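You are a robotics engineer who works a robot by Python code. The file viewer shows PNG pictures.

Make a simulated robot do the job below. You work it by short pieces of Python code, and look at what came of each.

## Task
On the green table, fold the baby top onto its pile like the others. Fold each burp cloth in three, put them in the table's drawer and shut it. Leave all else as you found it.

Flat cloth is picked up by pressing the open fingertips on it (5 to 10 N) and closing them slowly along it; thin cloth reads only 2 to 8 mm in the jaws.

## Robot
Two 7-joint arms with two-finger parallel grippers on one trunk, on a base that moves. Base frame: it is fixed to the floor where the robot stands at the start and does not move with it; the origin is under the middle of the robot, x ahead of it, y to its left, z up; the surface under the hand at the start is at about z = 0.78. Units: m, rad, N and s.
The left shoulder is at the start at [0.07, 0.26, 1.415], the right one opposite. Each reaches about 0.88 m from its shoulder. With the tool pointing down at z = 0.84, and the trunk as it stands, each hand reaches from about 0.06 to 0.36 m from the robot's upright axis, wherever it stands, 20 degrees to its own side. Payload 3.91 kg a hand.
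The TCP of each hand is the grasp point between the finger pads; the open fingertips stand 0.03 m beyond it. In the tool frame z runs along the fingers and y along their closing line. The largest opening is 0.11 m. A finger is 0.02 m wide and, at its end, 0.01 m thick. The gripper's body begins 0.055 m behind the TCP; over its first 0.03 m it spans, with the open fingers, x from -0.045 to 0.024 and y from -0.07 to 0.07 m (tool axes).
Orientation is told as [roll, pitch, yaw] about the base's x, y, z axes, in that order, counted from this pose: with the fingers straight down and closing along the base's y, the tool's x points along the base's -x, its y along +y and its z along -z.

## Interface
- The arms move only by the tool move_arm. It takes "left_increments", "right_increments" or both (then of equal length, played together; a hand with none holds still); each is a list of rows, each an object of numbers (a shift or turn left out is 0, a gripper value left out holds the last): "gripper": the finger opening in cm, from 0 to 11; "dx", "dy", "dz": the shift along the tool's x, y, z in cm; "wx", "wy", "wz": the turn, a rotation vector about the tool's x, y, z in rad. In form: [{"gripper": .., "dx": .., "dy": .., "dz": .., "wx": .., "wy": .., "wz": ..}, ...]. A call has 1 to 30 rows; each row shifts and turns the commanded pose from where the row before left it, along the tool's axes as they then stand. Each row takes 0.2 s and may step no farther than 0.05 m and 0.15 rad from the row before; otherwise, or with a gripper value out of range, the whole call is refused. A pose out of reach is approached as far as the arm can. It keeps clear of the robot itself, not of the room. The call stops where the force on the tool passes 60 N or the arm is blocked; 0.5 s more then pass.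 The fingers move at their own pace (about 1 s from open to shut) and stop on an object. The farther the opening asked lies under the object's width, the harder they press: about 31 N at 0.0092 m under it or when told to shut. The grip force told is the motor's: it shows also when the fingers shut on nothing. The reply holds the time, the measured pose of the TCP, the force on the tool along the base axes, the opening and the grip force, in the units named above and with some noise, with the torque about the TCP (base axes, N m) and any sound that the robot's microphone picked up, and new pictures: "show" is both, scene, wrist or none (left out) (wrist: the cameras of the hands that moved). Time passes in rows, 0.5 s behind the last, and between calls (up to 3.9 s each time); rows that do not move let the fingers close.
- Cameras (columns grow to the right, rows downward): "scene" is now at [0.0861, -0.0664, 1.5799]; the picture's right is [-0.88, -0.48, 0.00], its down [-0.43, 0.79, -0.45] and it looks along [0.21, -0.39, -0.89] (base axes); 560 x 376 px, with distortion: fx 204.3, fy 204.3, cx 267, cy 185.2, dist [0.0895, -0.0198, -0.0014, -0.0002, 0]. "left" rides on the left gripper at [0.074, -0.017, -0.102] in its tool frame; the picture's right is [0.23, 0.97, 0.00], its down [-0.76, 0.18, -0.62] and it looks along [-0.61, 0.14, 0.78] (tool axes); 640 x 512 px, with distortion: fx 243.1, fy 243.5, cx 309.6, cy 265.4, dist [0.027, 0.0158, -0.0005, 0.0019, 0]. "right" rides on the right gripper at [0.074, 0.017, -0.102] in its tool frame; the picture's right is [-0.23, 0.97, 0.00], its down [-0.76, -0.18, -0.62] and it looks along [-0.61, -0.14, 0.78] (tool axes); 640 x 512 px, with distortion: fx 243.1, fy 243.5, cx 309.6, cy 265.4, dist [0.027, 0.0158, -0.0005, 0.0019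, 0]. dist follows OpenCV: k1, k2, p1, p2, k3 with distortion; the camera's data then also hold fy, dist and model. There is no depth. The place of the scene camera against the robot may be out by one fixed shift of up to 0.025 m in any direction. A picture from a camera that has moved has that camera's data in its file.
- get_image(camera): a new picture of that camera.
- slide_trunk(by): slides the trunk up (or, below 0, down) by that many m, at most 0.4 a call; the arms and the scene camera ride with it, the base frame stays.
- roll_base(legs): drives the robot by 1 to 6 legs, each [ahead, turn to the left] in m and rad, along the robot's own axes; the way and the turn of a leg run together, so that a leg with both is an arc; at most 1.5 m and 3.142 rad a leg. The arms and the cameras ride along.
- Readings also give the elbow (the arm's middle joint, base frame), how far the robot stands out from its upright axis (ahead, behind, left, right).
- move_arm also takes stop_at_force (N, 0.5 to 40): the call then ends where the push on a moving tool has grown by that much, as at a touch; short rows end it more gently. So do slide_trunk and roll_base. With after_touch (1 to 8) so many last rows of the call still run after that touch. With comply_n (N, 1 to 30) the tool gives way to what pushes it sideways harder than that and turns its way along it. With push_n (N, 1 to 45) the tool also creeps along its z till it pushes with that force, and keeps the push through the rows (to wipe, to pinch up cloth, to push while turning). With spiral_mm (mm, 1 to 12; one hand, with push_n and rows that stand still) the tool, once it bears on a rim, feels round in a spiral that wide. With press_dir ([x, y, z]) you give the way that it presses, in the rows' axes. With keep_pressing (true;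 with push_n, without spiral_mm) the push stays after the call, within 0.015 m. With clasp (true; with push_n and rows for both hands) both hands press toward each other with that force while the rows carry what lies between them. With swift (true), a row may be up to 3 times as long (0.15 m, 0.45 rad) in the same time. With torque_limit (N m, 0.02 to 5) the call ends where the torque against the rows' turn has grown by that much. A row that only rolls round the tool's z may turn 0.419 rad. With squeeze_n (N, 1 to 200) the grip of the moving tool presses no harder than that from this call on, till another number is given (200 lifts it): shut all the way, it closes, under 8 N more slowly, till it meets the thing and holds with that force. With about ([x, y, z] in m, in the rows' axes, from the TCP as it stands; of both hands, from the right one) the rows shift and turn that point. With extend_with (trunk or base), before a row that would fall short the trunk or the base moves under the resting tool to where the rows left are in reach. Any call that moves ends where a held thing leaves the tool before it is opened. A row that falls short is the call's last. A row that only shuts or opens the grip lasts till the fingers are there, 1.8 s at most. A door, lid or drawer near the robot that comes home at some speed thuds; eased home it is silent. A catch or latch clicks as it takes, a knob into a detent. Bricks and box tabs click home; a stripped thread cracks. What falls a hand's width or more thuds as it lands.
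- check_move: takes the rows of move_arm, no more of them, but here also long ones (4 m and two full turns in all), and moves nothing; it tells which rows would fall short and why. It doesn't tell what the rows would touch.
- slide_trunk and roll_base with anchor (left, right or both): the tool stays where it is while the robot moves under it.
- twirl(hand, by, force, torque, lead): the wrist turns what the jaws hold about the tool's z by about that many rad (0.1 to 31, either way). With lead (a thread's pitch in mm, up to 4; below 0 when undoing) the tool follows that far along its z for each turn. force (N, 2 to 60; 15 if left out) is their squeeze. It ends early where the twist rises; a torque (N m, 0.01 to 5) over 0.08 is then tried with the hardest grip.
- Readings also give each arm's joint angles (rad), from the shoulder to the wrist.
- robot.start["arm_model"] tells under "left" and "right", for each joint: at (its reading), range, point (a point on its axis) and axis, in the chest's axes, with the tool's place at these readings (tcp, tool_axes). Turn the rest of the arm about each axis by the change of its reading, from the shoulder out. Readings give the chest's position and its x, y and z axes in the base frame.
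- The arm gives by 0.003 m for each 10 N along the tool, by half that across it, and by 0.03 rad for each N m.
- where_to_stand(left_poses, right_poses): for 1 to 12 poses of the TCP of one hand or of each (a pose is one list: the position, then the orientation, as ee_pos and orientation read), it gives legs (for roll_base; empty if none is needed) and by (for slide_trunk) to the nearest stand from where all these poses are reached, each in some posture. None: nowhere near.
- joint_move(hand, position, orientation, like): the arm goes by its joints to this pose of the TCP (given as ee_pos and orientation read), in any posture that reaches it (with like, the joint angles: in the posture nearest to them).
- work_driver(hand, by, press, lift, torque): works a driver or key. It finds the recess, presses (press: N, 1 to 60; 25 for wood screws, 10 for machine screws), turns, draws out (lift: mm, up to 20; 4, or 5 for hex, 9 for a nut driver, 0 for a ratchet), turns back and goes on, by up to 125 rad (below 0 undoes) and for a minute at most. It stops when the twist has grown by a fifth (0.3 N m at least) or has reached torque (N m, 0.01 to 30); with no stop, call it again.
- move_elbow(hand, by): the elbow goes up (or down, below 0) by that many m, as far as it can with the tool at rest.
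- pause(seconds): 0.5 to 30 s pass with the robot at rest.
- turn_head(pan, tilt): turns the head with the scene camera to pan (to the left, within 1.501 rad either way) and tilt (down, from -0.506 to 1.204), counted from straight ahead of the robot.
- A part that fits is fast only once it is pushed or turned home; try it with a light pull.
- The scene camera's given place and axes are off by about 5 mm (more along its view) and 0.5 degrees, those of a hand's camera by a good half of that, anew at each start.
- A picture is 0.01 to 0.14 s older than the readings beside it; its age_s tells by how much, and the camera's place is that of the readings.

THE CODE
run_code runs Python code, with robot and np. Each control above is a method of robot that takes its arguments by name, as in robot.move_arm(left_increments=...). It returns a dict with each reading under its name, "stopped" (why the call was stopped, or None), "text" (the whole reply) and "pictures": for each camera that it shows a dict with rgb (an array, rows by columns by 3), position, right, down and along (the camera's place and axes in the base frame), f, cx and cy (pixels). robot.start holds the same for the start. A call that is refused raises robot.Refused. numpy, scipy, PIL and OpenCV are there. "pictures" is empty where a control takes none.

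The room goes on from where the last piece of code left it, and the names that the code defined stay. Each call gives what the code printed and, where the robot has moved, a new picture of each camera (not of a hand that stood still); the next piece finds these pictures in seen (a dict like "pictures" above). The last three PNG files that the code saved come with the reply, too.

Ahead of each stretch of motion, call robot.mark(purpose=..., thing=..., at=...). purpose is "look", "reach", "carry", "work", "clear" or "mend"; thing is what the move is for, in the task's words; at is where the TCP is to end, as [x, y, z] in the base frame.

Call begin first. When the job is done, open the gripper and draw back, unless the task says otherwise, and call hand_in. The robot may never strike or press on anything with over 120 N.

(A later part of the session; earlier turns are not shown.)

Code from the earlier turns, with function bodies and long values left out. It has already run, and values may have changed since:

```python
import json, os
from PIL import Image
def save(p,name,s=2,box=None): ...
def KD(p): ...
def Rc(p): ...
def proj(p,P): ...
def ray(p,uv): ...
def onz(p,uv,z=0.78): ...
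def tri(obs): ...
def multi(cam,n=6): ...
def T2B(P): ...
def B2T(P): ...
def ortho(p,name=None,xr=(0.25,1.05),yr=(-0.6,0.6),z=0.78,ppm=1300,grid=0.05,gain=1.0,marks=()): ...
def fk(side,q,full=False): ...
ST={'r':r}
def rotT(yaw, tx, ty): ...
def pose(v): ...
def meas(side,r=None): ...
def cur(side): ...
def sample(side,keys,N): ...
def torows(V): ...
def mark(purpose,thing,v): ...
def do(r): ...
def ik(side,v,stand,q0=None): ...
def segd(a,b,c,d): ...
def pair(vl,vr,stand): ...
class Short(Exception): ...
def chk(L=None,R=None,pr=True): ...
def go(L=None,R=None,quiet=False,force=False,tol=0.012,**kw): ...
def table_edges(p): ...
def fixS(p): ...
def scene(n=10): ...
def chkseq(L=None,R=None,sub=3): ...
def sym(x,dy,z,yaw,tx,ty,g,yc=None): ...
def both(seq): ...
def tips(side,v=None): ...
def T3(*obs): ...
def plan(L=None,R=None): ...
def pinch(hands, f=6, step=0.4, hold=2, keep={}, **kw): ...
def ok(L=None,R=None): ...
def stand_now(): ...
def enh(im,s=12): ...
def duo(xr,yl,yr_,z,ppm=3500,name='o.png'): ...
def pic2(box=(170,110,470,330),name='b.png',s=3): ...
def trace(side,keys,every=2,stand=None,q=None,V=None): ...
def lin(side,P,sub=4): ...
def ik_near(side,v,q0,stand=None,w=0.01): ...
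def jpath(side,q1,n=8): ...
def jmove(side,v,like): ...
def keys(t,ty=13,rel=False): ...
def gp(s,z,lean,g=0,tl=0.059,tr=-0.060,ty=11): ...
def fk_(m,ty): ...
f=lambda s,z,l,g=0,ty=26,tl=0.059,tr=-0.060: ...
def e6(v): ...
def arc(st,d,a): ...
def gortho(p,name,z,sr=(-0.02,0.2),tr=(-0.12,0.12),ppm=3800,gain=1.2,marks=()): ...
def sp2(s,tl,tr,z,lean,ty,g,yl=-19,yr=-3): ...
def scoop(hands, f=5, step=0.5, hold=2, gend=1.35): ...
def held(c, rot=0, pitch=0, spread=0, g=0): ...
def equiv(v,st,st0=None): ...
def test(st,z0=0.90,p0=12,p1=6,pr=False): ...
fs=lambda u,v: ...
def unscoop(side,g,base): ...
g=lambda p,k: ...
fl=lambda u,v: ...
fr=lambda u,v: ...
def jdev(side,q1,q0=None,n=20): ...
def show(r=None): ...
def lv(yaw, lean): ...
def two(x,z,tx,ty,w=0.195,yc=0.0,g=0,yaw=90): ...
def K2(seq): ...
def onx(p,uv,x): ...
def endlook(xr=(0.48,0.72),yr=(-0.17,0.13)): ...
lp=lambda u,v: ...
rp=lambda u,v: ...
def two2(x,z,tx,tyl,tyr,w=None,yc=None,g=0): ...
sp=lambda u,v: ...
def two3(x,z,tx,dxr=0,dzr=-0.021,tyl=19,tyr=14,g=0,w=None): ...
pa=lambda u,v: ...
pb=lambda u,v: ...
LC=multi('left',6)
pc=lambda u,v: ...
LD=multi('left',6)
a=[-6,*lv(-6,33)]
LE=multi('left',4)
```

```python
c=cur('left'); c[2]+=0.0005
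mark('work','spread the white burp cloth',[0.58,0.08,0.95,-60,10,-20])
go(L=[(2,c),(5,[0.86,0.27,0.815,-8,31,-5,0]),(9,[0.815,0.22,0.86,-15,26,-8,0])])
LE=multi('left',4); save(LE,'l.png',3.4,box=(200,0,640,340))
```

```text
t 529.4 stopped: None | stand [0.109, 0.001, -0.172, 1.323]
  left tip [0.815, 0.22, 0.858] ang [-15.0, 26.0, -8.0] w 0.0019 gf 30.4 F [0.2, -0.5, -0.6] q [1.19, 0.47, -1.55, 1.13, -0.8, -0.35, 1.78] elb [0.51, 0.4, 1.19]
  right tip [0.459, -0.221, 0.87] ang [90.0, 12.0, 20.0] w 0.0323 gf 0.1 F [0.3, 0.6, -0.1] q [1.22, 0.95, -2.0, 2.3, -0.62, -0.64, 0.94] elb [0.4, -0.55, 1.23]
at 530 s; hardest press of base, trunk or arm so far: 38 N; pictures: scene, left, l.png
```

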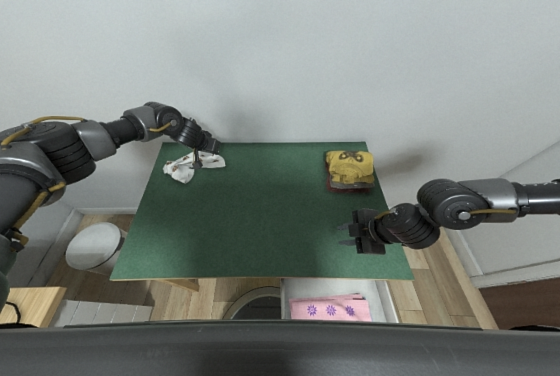

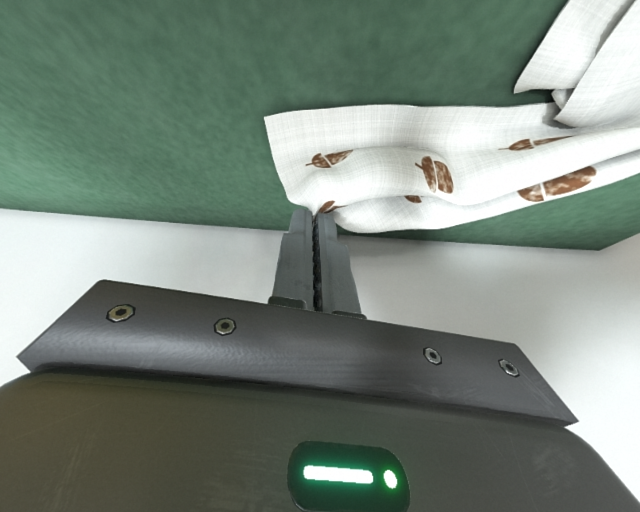

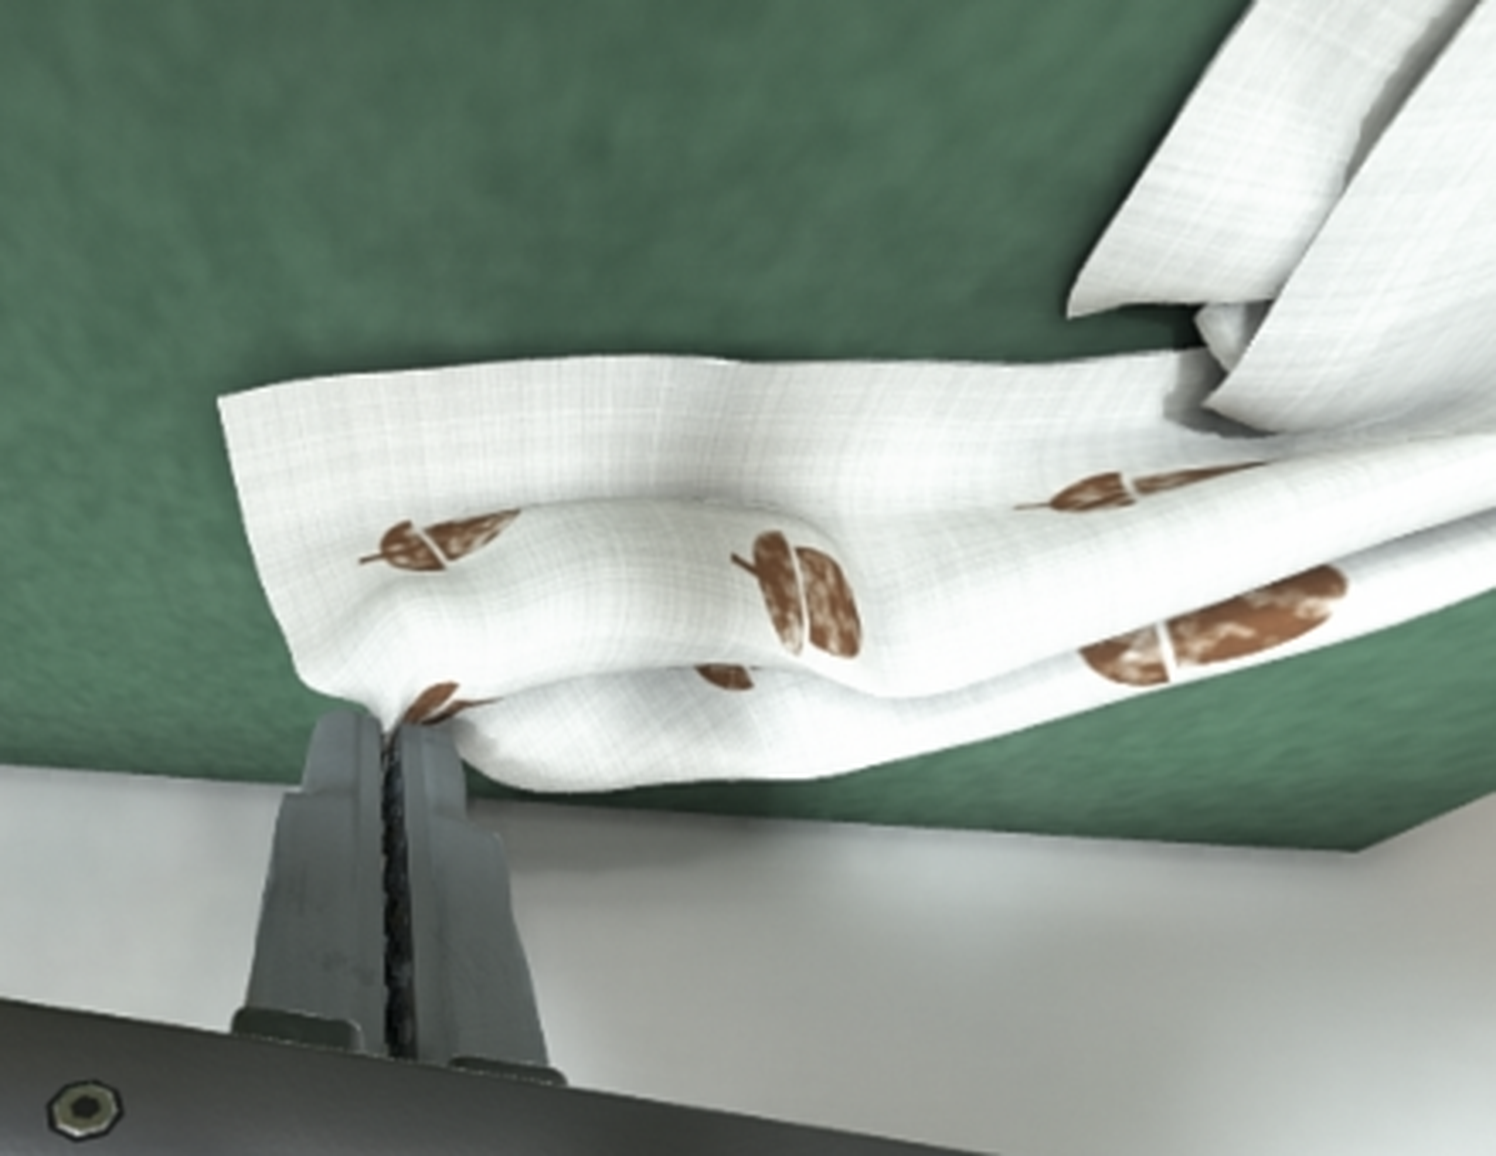

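```python
KL=[(5,[0.79,0.11,0.89,-32,22,-14,0]),(11,[0.70,0.04,0.91,-60,14,-20,0]),(17,[0.57,0.04,0.905,-85,8,-22,0])]
KR=[(9,cur('right')),(17,[0.52,-0.20,0.885,90,8,20,3.1])]
trace('left',KL,every=3)
mark('work','spread the white burp cloth',KL[-1][1])
go(KL,KR)
S=scene(10); L1=multi('left',4); R1=multi('right',4)
save(S,'s.png',7,box=(170,120,340,240)); save(R1,'r.png',3,box=(60,120,460,380)); save(L1,'l.png',3,box=(200,20,640,330))
```

```text
0 [0.81, 0.22, 0.86] [-15.0, 26.0, -8.0] [1.19, 0.46, -1.55, 1.11, -0.8, -0.34, 1.77] elb [0.51, 0.4, 1.19] err 0.000
3 [0.8, 0.16, 0.88] [-23.0, 24.0, -11.0] [1.23, 0.39, -1.56, 1.15, -0.85, -0.35, 1.76] elb [0.52, 0.38, 1.2] err 0.000
6 [0.78, 0.09, 0.89] [-36.0, 21.0, -15.0] [1.27, 0.32, -1.58, 1.21, -0.91, -0.31, 1.69] elb [0.53, 0.35, 1.21] err 0.000
9 [0.74, 0.05, 0.91] [-51.0, 17.0, -18.0] [1.3, 0.3, -1.61, 1.35, -0.95, -0.29, 1.61] elb [0.54, 0.34, 1.22] err 0.000
12 [0.68, 0.04, 0.91] [-65.0, 13.0, -20.0] [1.3, 0.35, -1.64, 1.56, -0.97, -0.3, 1.52] elb [0.53, 0.36, 1.22] err 0.000
15 [0.6, 0.04, 0.91] [-80.0, 9.0, -22.0] [1.29, 0.4, -1.69, 1.83, -0.98, -0.38, 1.44] elb [0.53, 0.38, 1.22] err 0.000
t 533.4 stopped: None | stand [0.109, 0.001, -0.172, 1.322]
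  left tip [0.57, 0.04, 0.905] ang [-85.0, 8.0, -22.0] w 0.0018 gf 30.7 F [0.4, -0.2, -0.4] q [1.3, 0.41, -1.74, 1.92, -0.97, -0.41, 1.44] elb [0.53, 0.38, 1.22]
  right tip [0.52, -0.2, 0.885] ang [90.0, 8.0, 20.0] w 0.0323 gf 0.1 F [0.1, 0.8, -0.2] q [1.35, 0.83, -1.96, 2.14, -0.76, -0.41, 1.08] elb [0.45, -0.52, 1.25]
at 534 s; hardest press of base, trunk or arm so far: 38 N; pictures: scene, right, left, s.png, r.png, l.png
```

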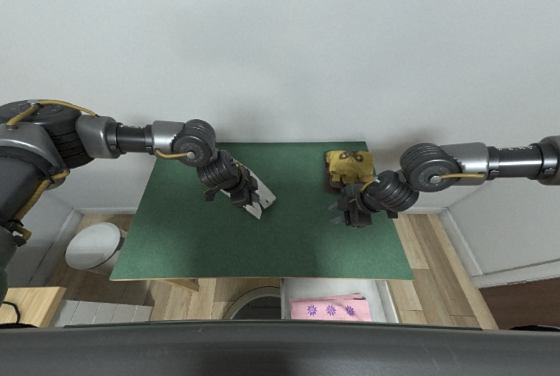

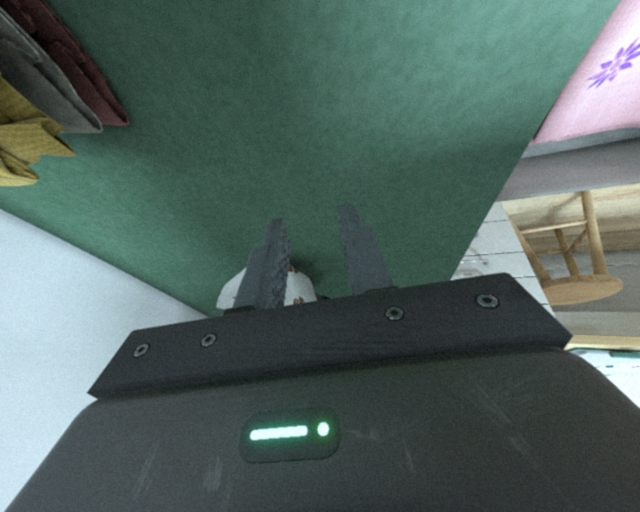

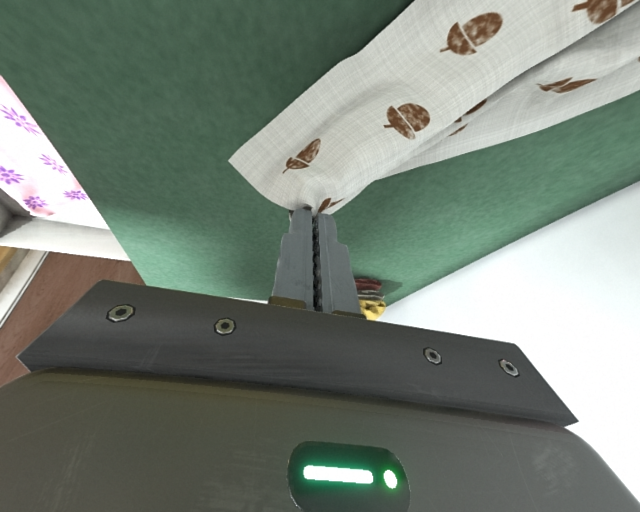

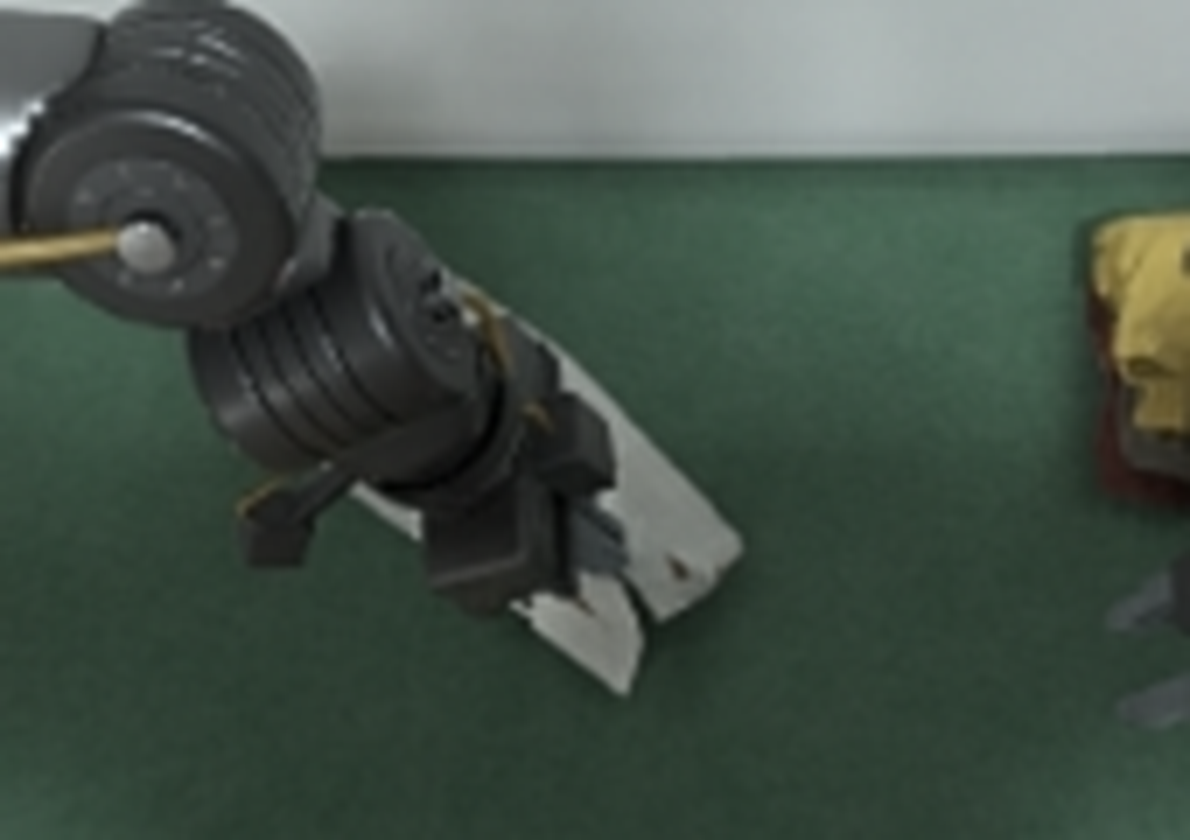

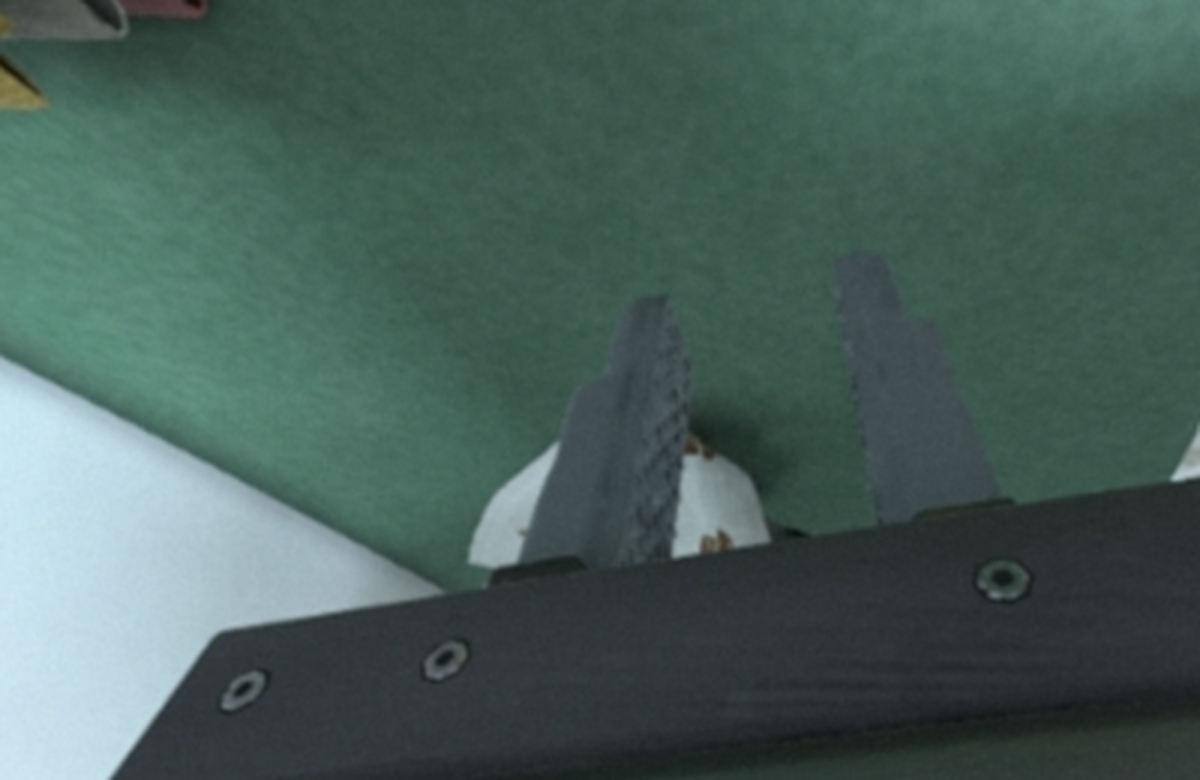

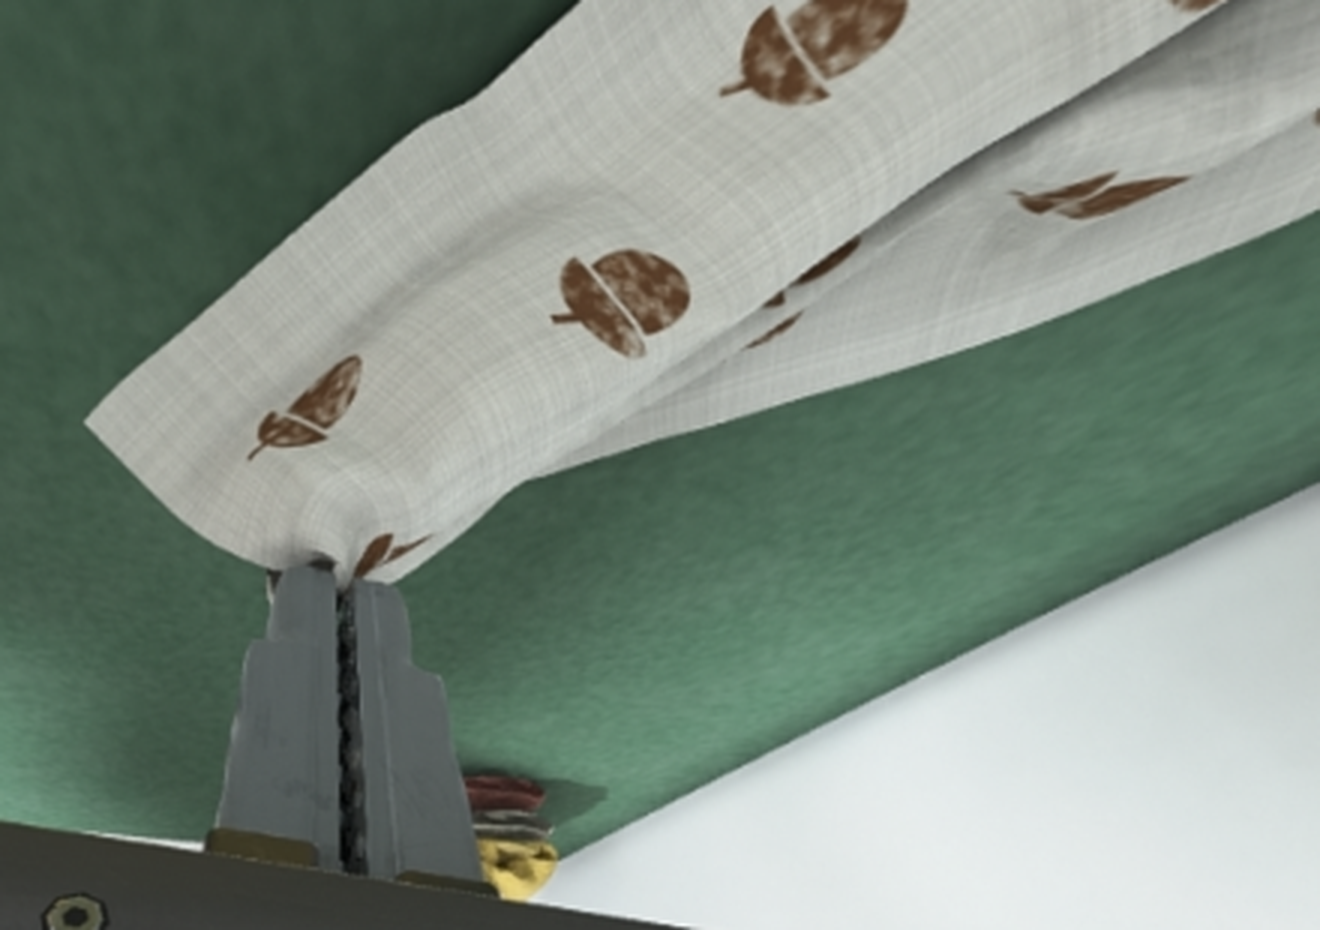

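```python
sp=lambda u,v:(170+u/7-0.43,120+v/7-0.43); lp=lambda u,v:(200+u/3-0.33,20+v/3-0.33); rp=lambda u,v:(60+u/3-0.33,120+v/3-0.33)
print('C1',T3((S,sp(625,697)),(L1,lp(85,422))))
print('acorn',T3((S,sp(680,570)),(R1,rp(700,447))))
print('C2',B2T(onz(S,np.array([sp(742,548),sp(735,533),sp(560,350),sp(420,535)]),0.782)).round(3))
ortho(S,'o.png',xr=(0.48,0.92),yr=(-0.12,0.34),z=0.783,ppm=2500,grid=0.02,gain=1.4)
for yaw,ln in ((135,5),(120,10),(110,15),(45,20)):
    v=[0.665,0.0,0.784,yaw,*lv(yaw,ln),3.1]
    q,e=ik_near('right',v,ST['r']['right_joint angles']); print(yaw,q.round(2),round(e,4))
```

```text
C1 (array([0.514, 0.04 , 0.864]), [[0.4, -0.7], [-3.3, -3.5]])
acorn (array([0.612, 0.016, 0.791]), [[-0.1, 1.7], [-3.5, 1.8]])
C2 [[ 0.638 -0.02   0.782]
 [ 0.648 -0.016  0.782]
 [ 0.779  0.09   0.782]
 [ 0.647  0.164  0.782]]
135 [ 1.35 -0.26 -2.47  0.81 -0.72  0.43  0.55] 0.0
120 [ 1.33 -0.18 -2.34  0.82 -0.74  0.4   0.71] 0.0
110 [ 1.3  -0.09 -2.21  0.86 -0.74  0.35  0.79] 0.0
45 [ 1.1   0.13 -1.72  1.23 -0.84 -0.44  1.7 ] 0.0
at 534 s; hardest press of base, trunk or arm so far: 38 N; pictures: o.png
```

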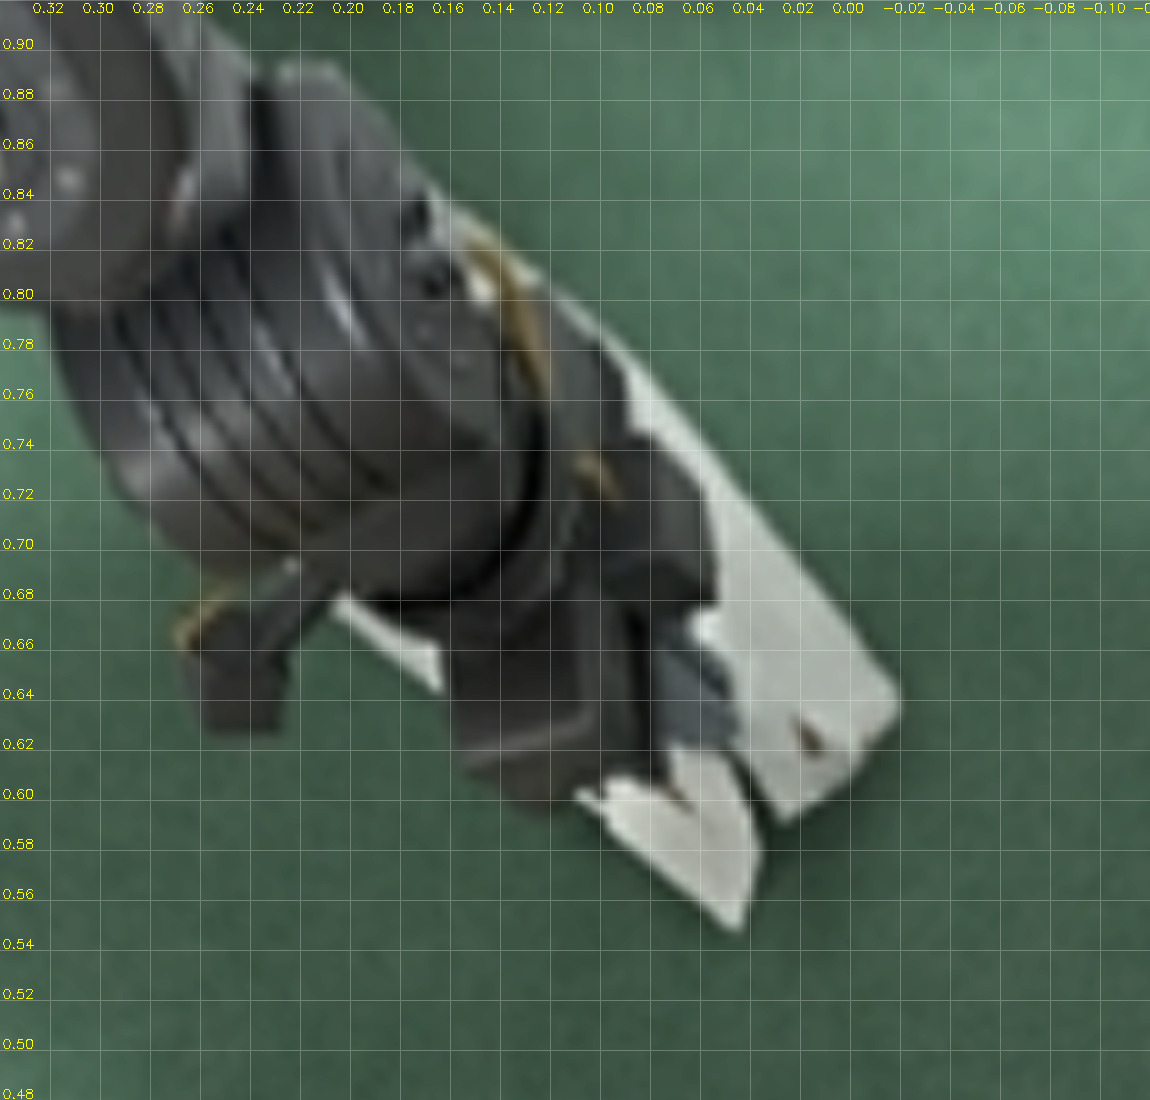

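```python
KL=[(4,[0.535,0.06,0.865,-75,8,-20,0]),(8,[0.512,0.075,0.815,-62,8,-16,0]),(10,[0.508,0.078,0.797,-58,8,-15,0])]
KR=[(10,[0.63,-0.02,0.83,118,*lv(118,13),3.1])]
mark('work','spread the white burp cloth',KL[-1][1])
go(KL,KR)
S=scene(10); save(S,'s.png',7,box=(170,120,340,240)); L1,R1=pic2(box=(60,0,600,340),s=1.7)
i1=ortho(L1,'_a.png',xr=(0.42,0.72),yr=(-0.06,0.24),z=0.783,ppm=3000,grid=0.02,gain=0.95,marks=tips('left')); i2=ortho(R1,'_b.png',xr=(0.42,0.72),yr=(-0.08,0.18),z=0.783,ppm=3000,grid=0.02,marks=tips('right'))
os.remove('_a.png');os.remove('_b.png'); Image.fromarray(np.hstack([i1,i2])).save('o.png')
```

```text
t 536.2 stopped: None | stand [0.109, 0.001, -0.172, 1.323]
  left tip [0.508, 0.077, 0.797] ang [-58.0, 8.0, -15.0] w 0.0018 gf 31.1 F [0.1, -0.4, -0.2] q [1.06, 0.42, -1.81, 1.88, -0.92, -0.65, 1.79] elb [0.49, 0.39, 1.14]
  right tip [0.629, -0.02, 0.829] ang [118.0, -6.0, 11.0] w 0.0323 gf 0.0 F [-0.1, 0.7, -0.1] q [1.37, 0.05, -2.02, 1.21, -0.93, 0.14, 0.71] elb [0.55, -0.25, 1.23]
at 536 s; hardest press of base, trunk or arm so far: 38 N; pictures: scene, right, left, s.png, b.png, o.png
```

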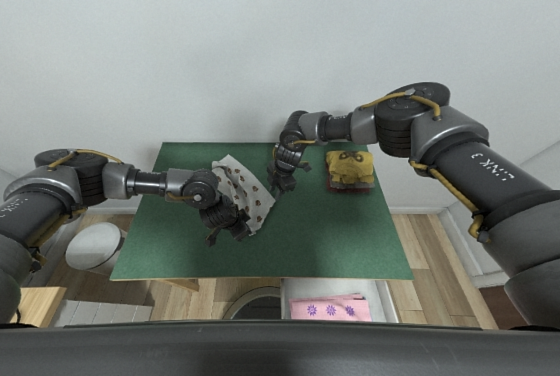

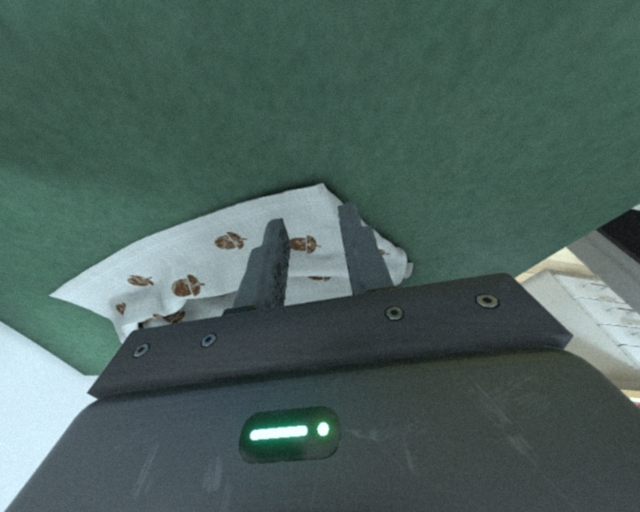

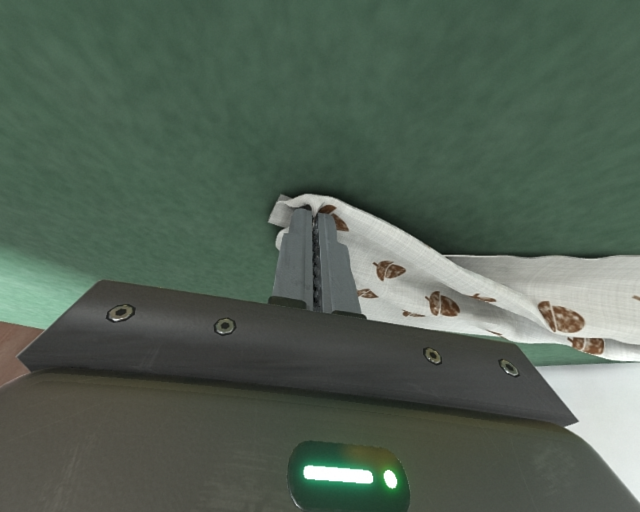

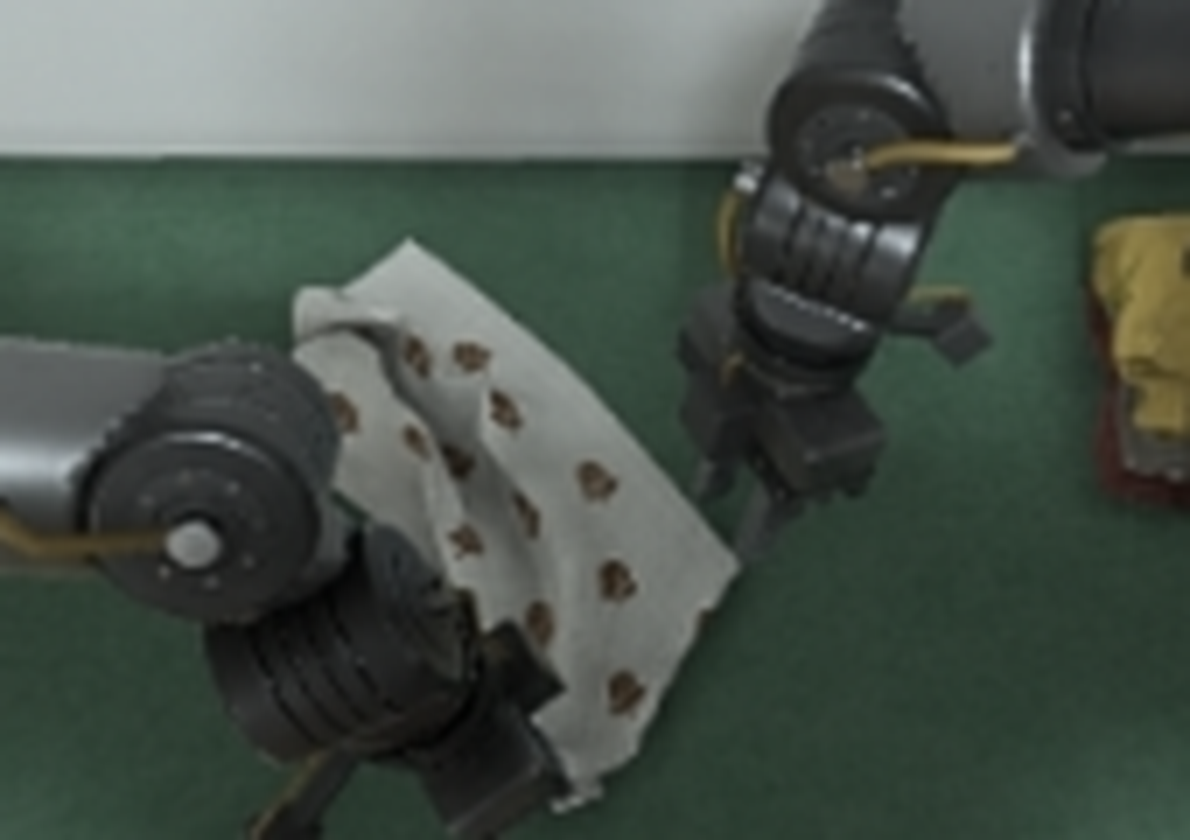

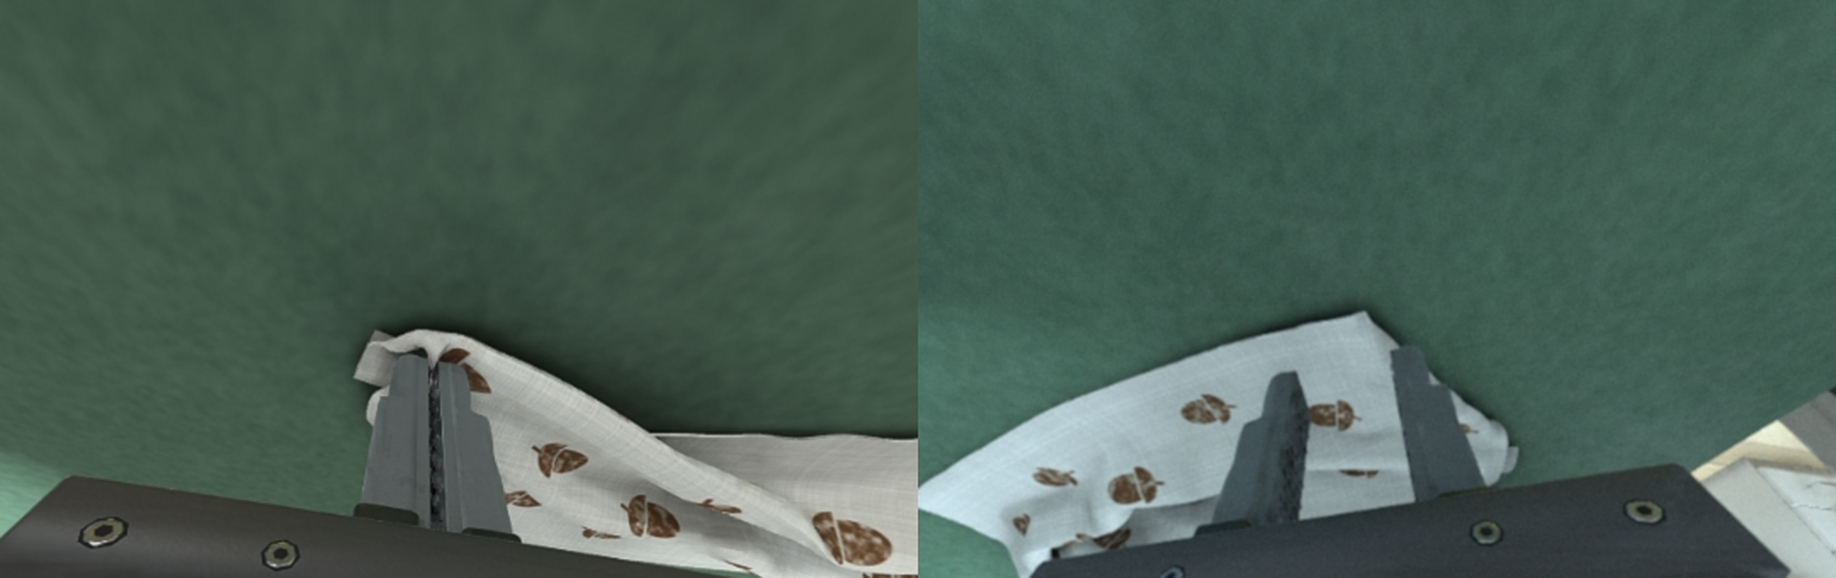

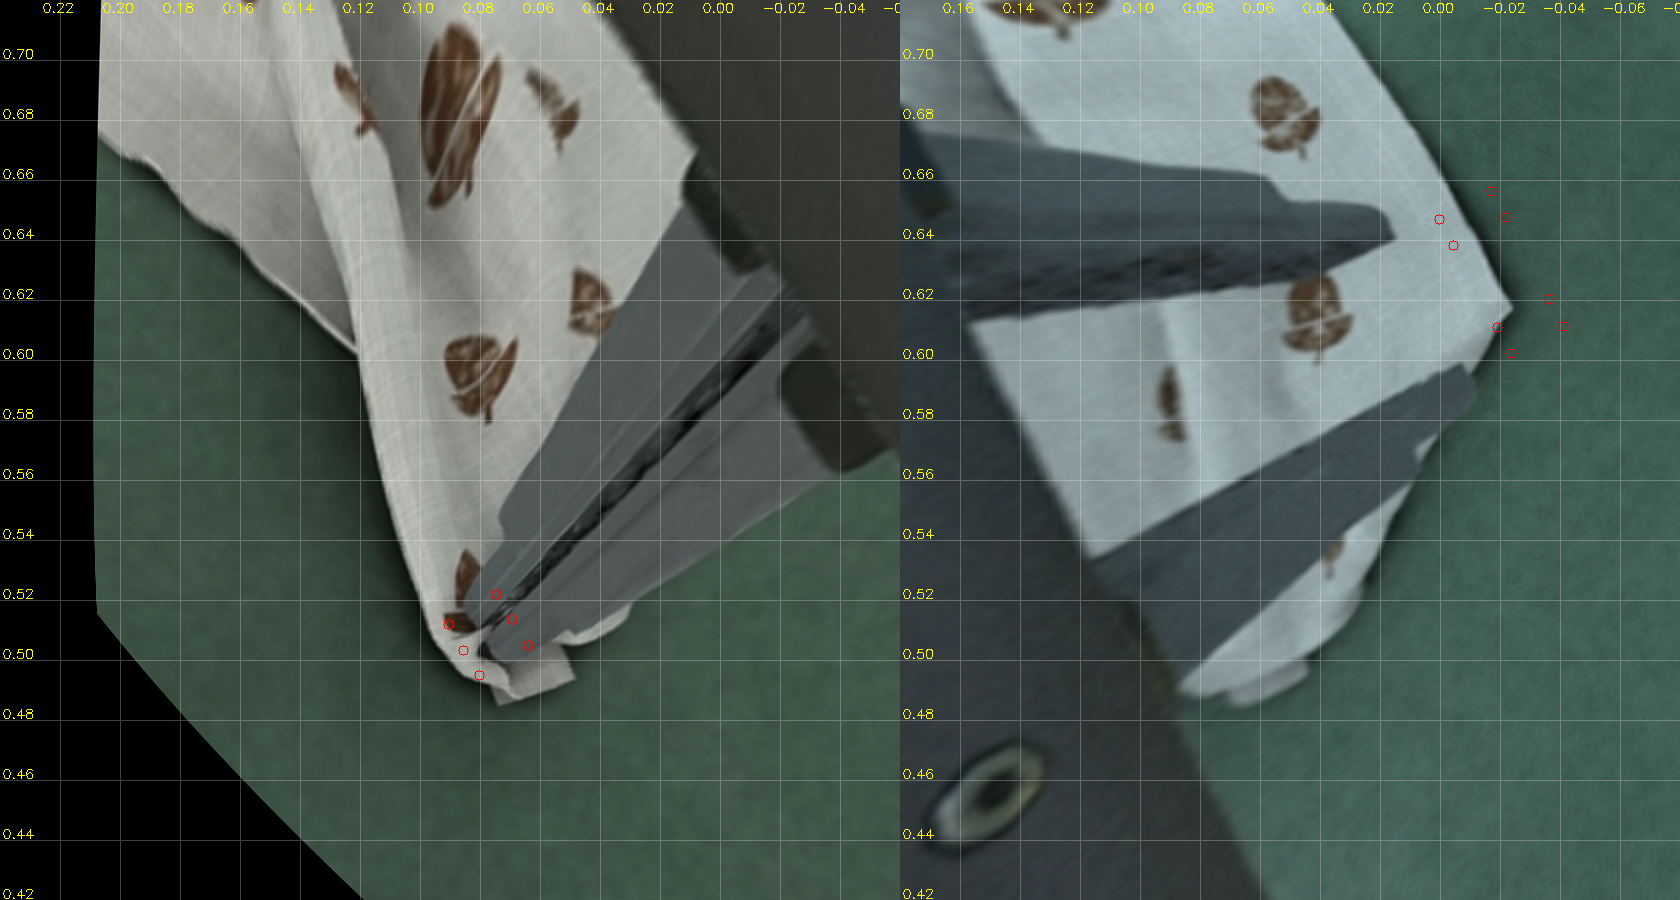

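```python
KL=[(5,[0.535,0.07,0.89,-68,8,-20,0]),(10,[0.57,0.055,0.975,-75,8,-24,0])]
KR=[(6,[0.60,-0.11,0.85,105,2,22,3.1])]
mark('mend','white burp cloth, corners tucked under',KL[-1][1])
go(KL,KR)
S=scene(6); save(S,'s.png',7,box=(170,120,340,240)); L1,R1=pic2(box=(60,0,600,340),s=1.7)
```

```text
t 538.5 stopped: None | stand [0.109, 0.001, -0.172, 1.323]
  left tip [0.57, 0.056, 0.976] ang [-75.0, 8.0, -24.0] w 0.0018 gf 31.4 F [0.3, -0.0, -1.0] q [1.4, 0.49, -1.63, 2.06, -1.08, -0.31, 1.71] elb [0.53, 0.41, 1.26]
  right tip [0.6, -0.109, 0.85] ang [105.0, 2.0, 22.0] w 0.0323 gf 0.0 F [0.2, 0.7, 0.2] q [1.34, 0.49, -1.94, 1.7, -0.75, -0.14, 0.85] elb [0.52, -0.41, 1.23]
at 539 s; hardest press of base, trunk or arm so far: 38 N; pictures: scene, right, left, s.png, b.png
```

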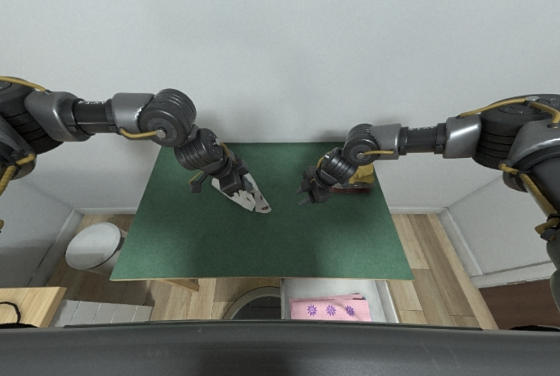

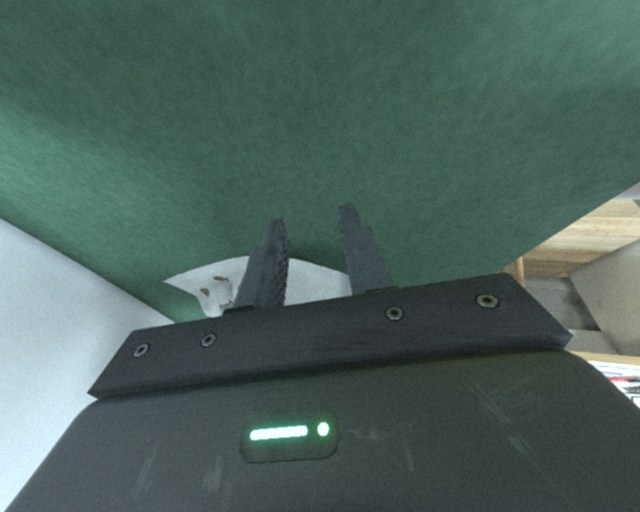

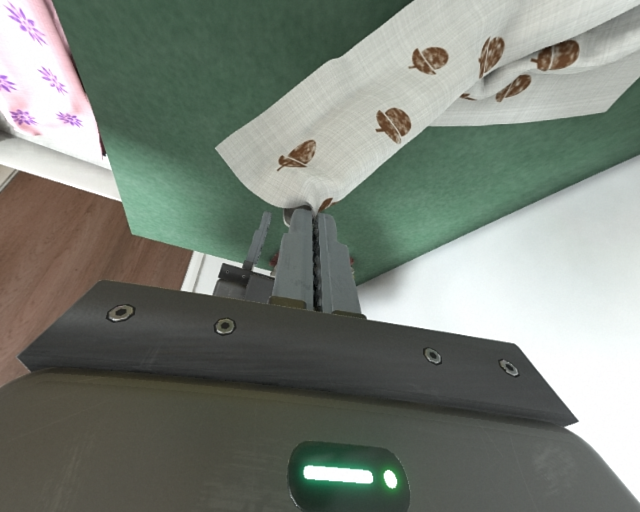

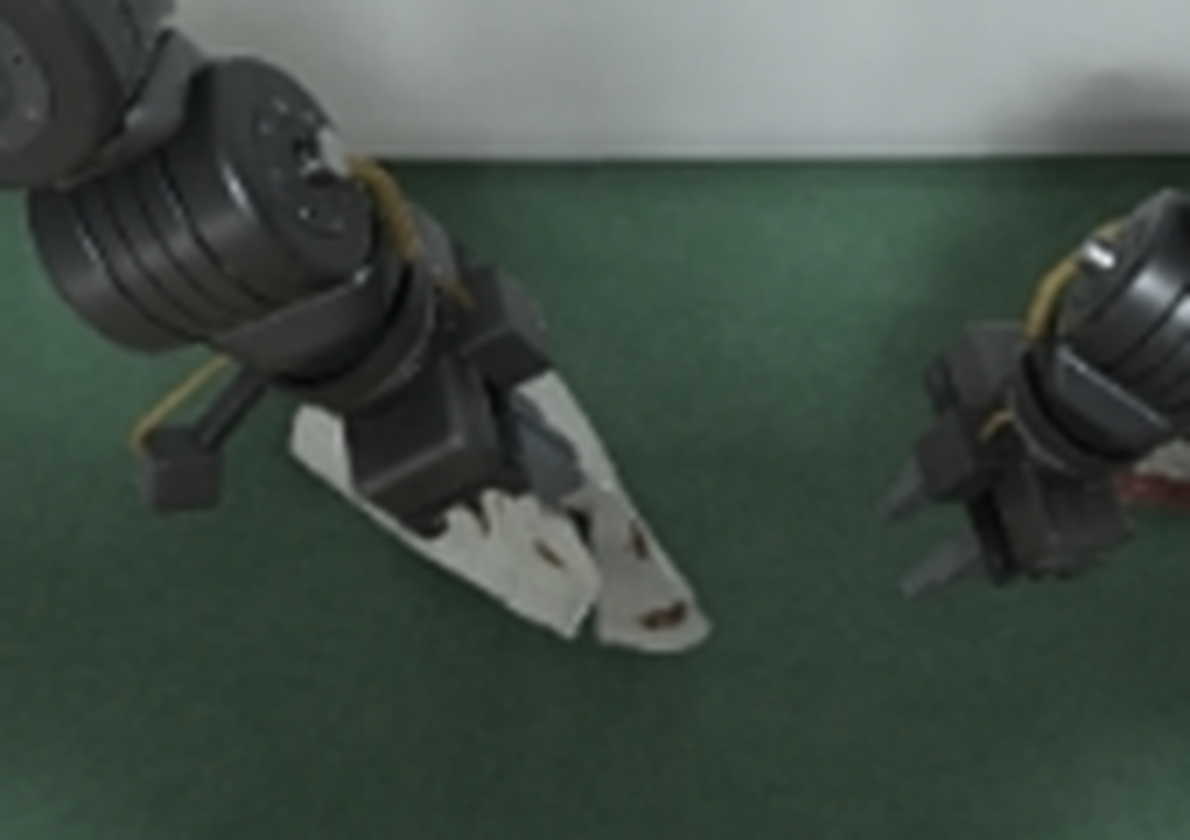

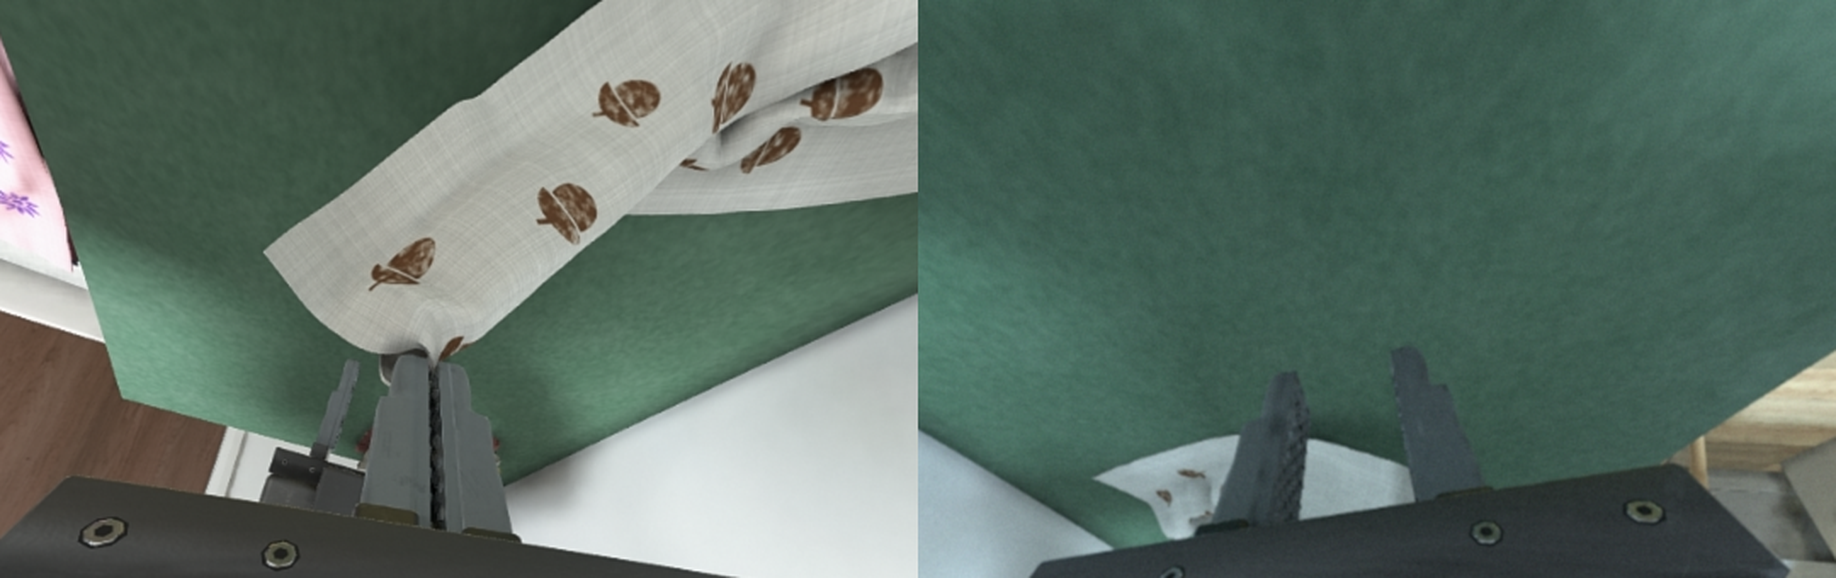

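```python
KL=[(3,[0.565,0.066,0.942,-75,8,-25,0]),(7,[0.542,0.108,0.912,-75,8,-27,0]),(10,[0.523,0.138,0.882,-75,8,-28,0])]
KR=[(3,cur('right')),(10,[0.565,-0.05,0.845,110,-4,16,3.1])]
mark('mend','white burp cloth, corners tucked under',KL[-1][1])
go(KL,KR)
S=scene(6); save(S,'s.png',7,box=(170,120,340,240)); L1,R1=pic2(box=(60,0,600,340),s=1.7)
ortho(R1,'o.png',xr=(0.46,0.70),yr=(-0.08,0.18),z=0.783,ppm=4000,grid=0.02,marks=tips('right'))
```

```text
t 541.6 stopped: None | stand [0.109, 0.001, -0.172, 1.323]
  left tip [0.523, 0.138, 0.882] ang [-75.0, 8.0, -28.0] w 0.0018 gf 31.3 F [0.3, -0.1, -0.6] q [1.12, 0.78, -1.69, 2.1, -0.78, -0.42, 1.3] elb [0.44, 0.5, 1.19]
  right tip [0.564, -0.05, 0.845] ang [110.0, -4.0, 16.0] w 0.0323 gf 0.1 F [0.5, 0.6, -0.3] q [1.34, 0.29, -1.94, 1.65, -0.89, -0.12, 0.96] elb [0.54, -0.34, 1.23]
at 542 s; hardest press of base, trunk or arm so far: 38 N; pictures: scene, right, left, s.png, b.png, o.png
```

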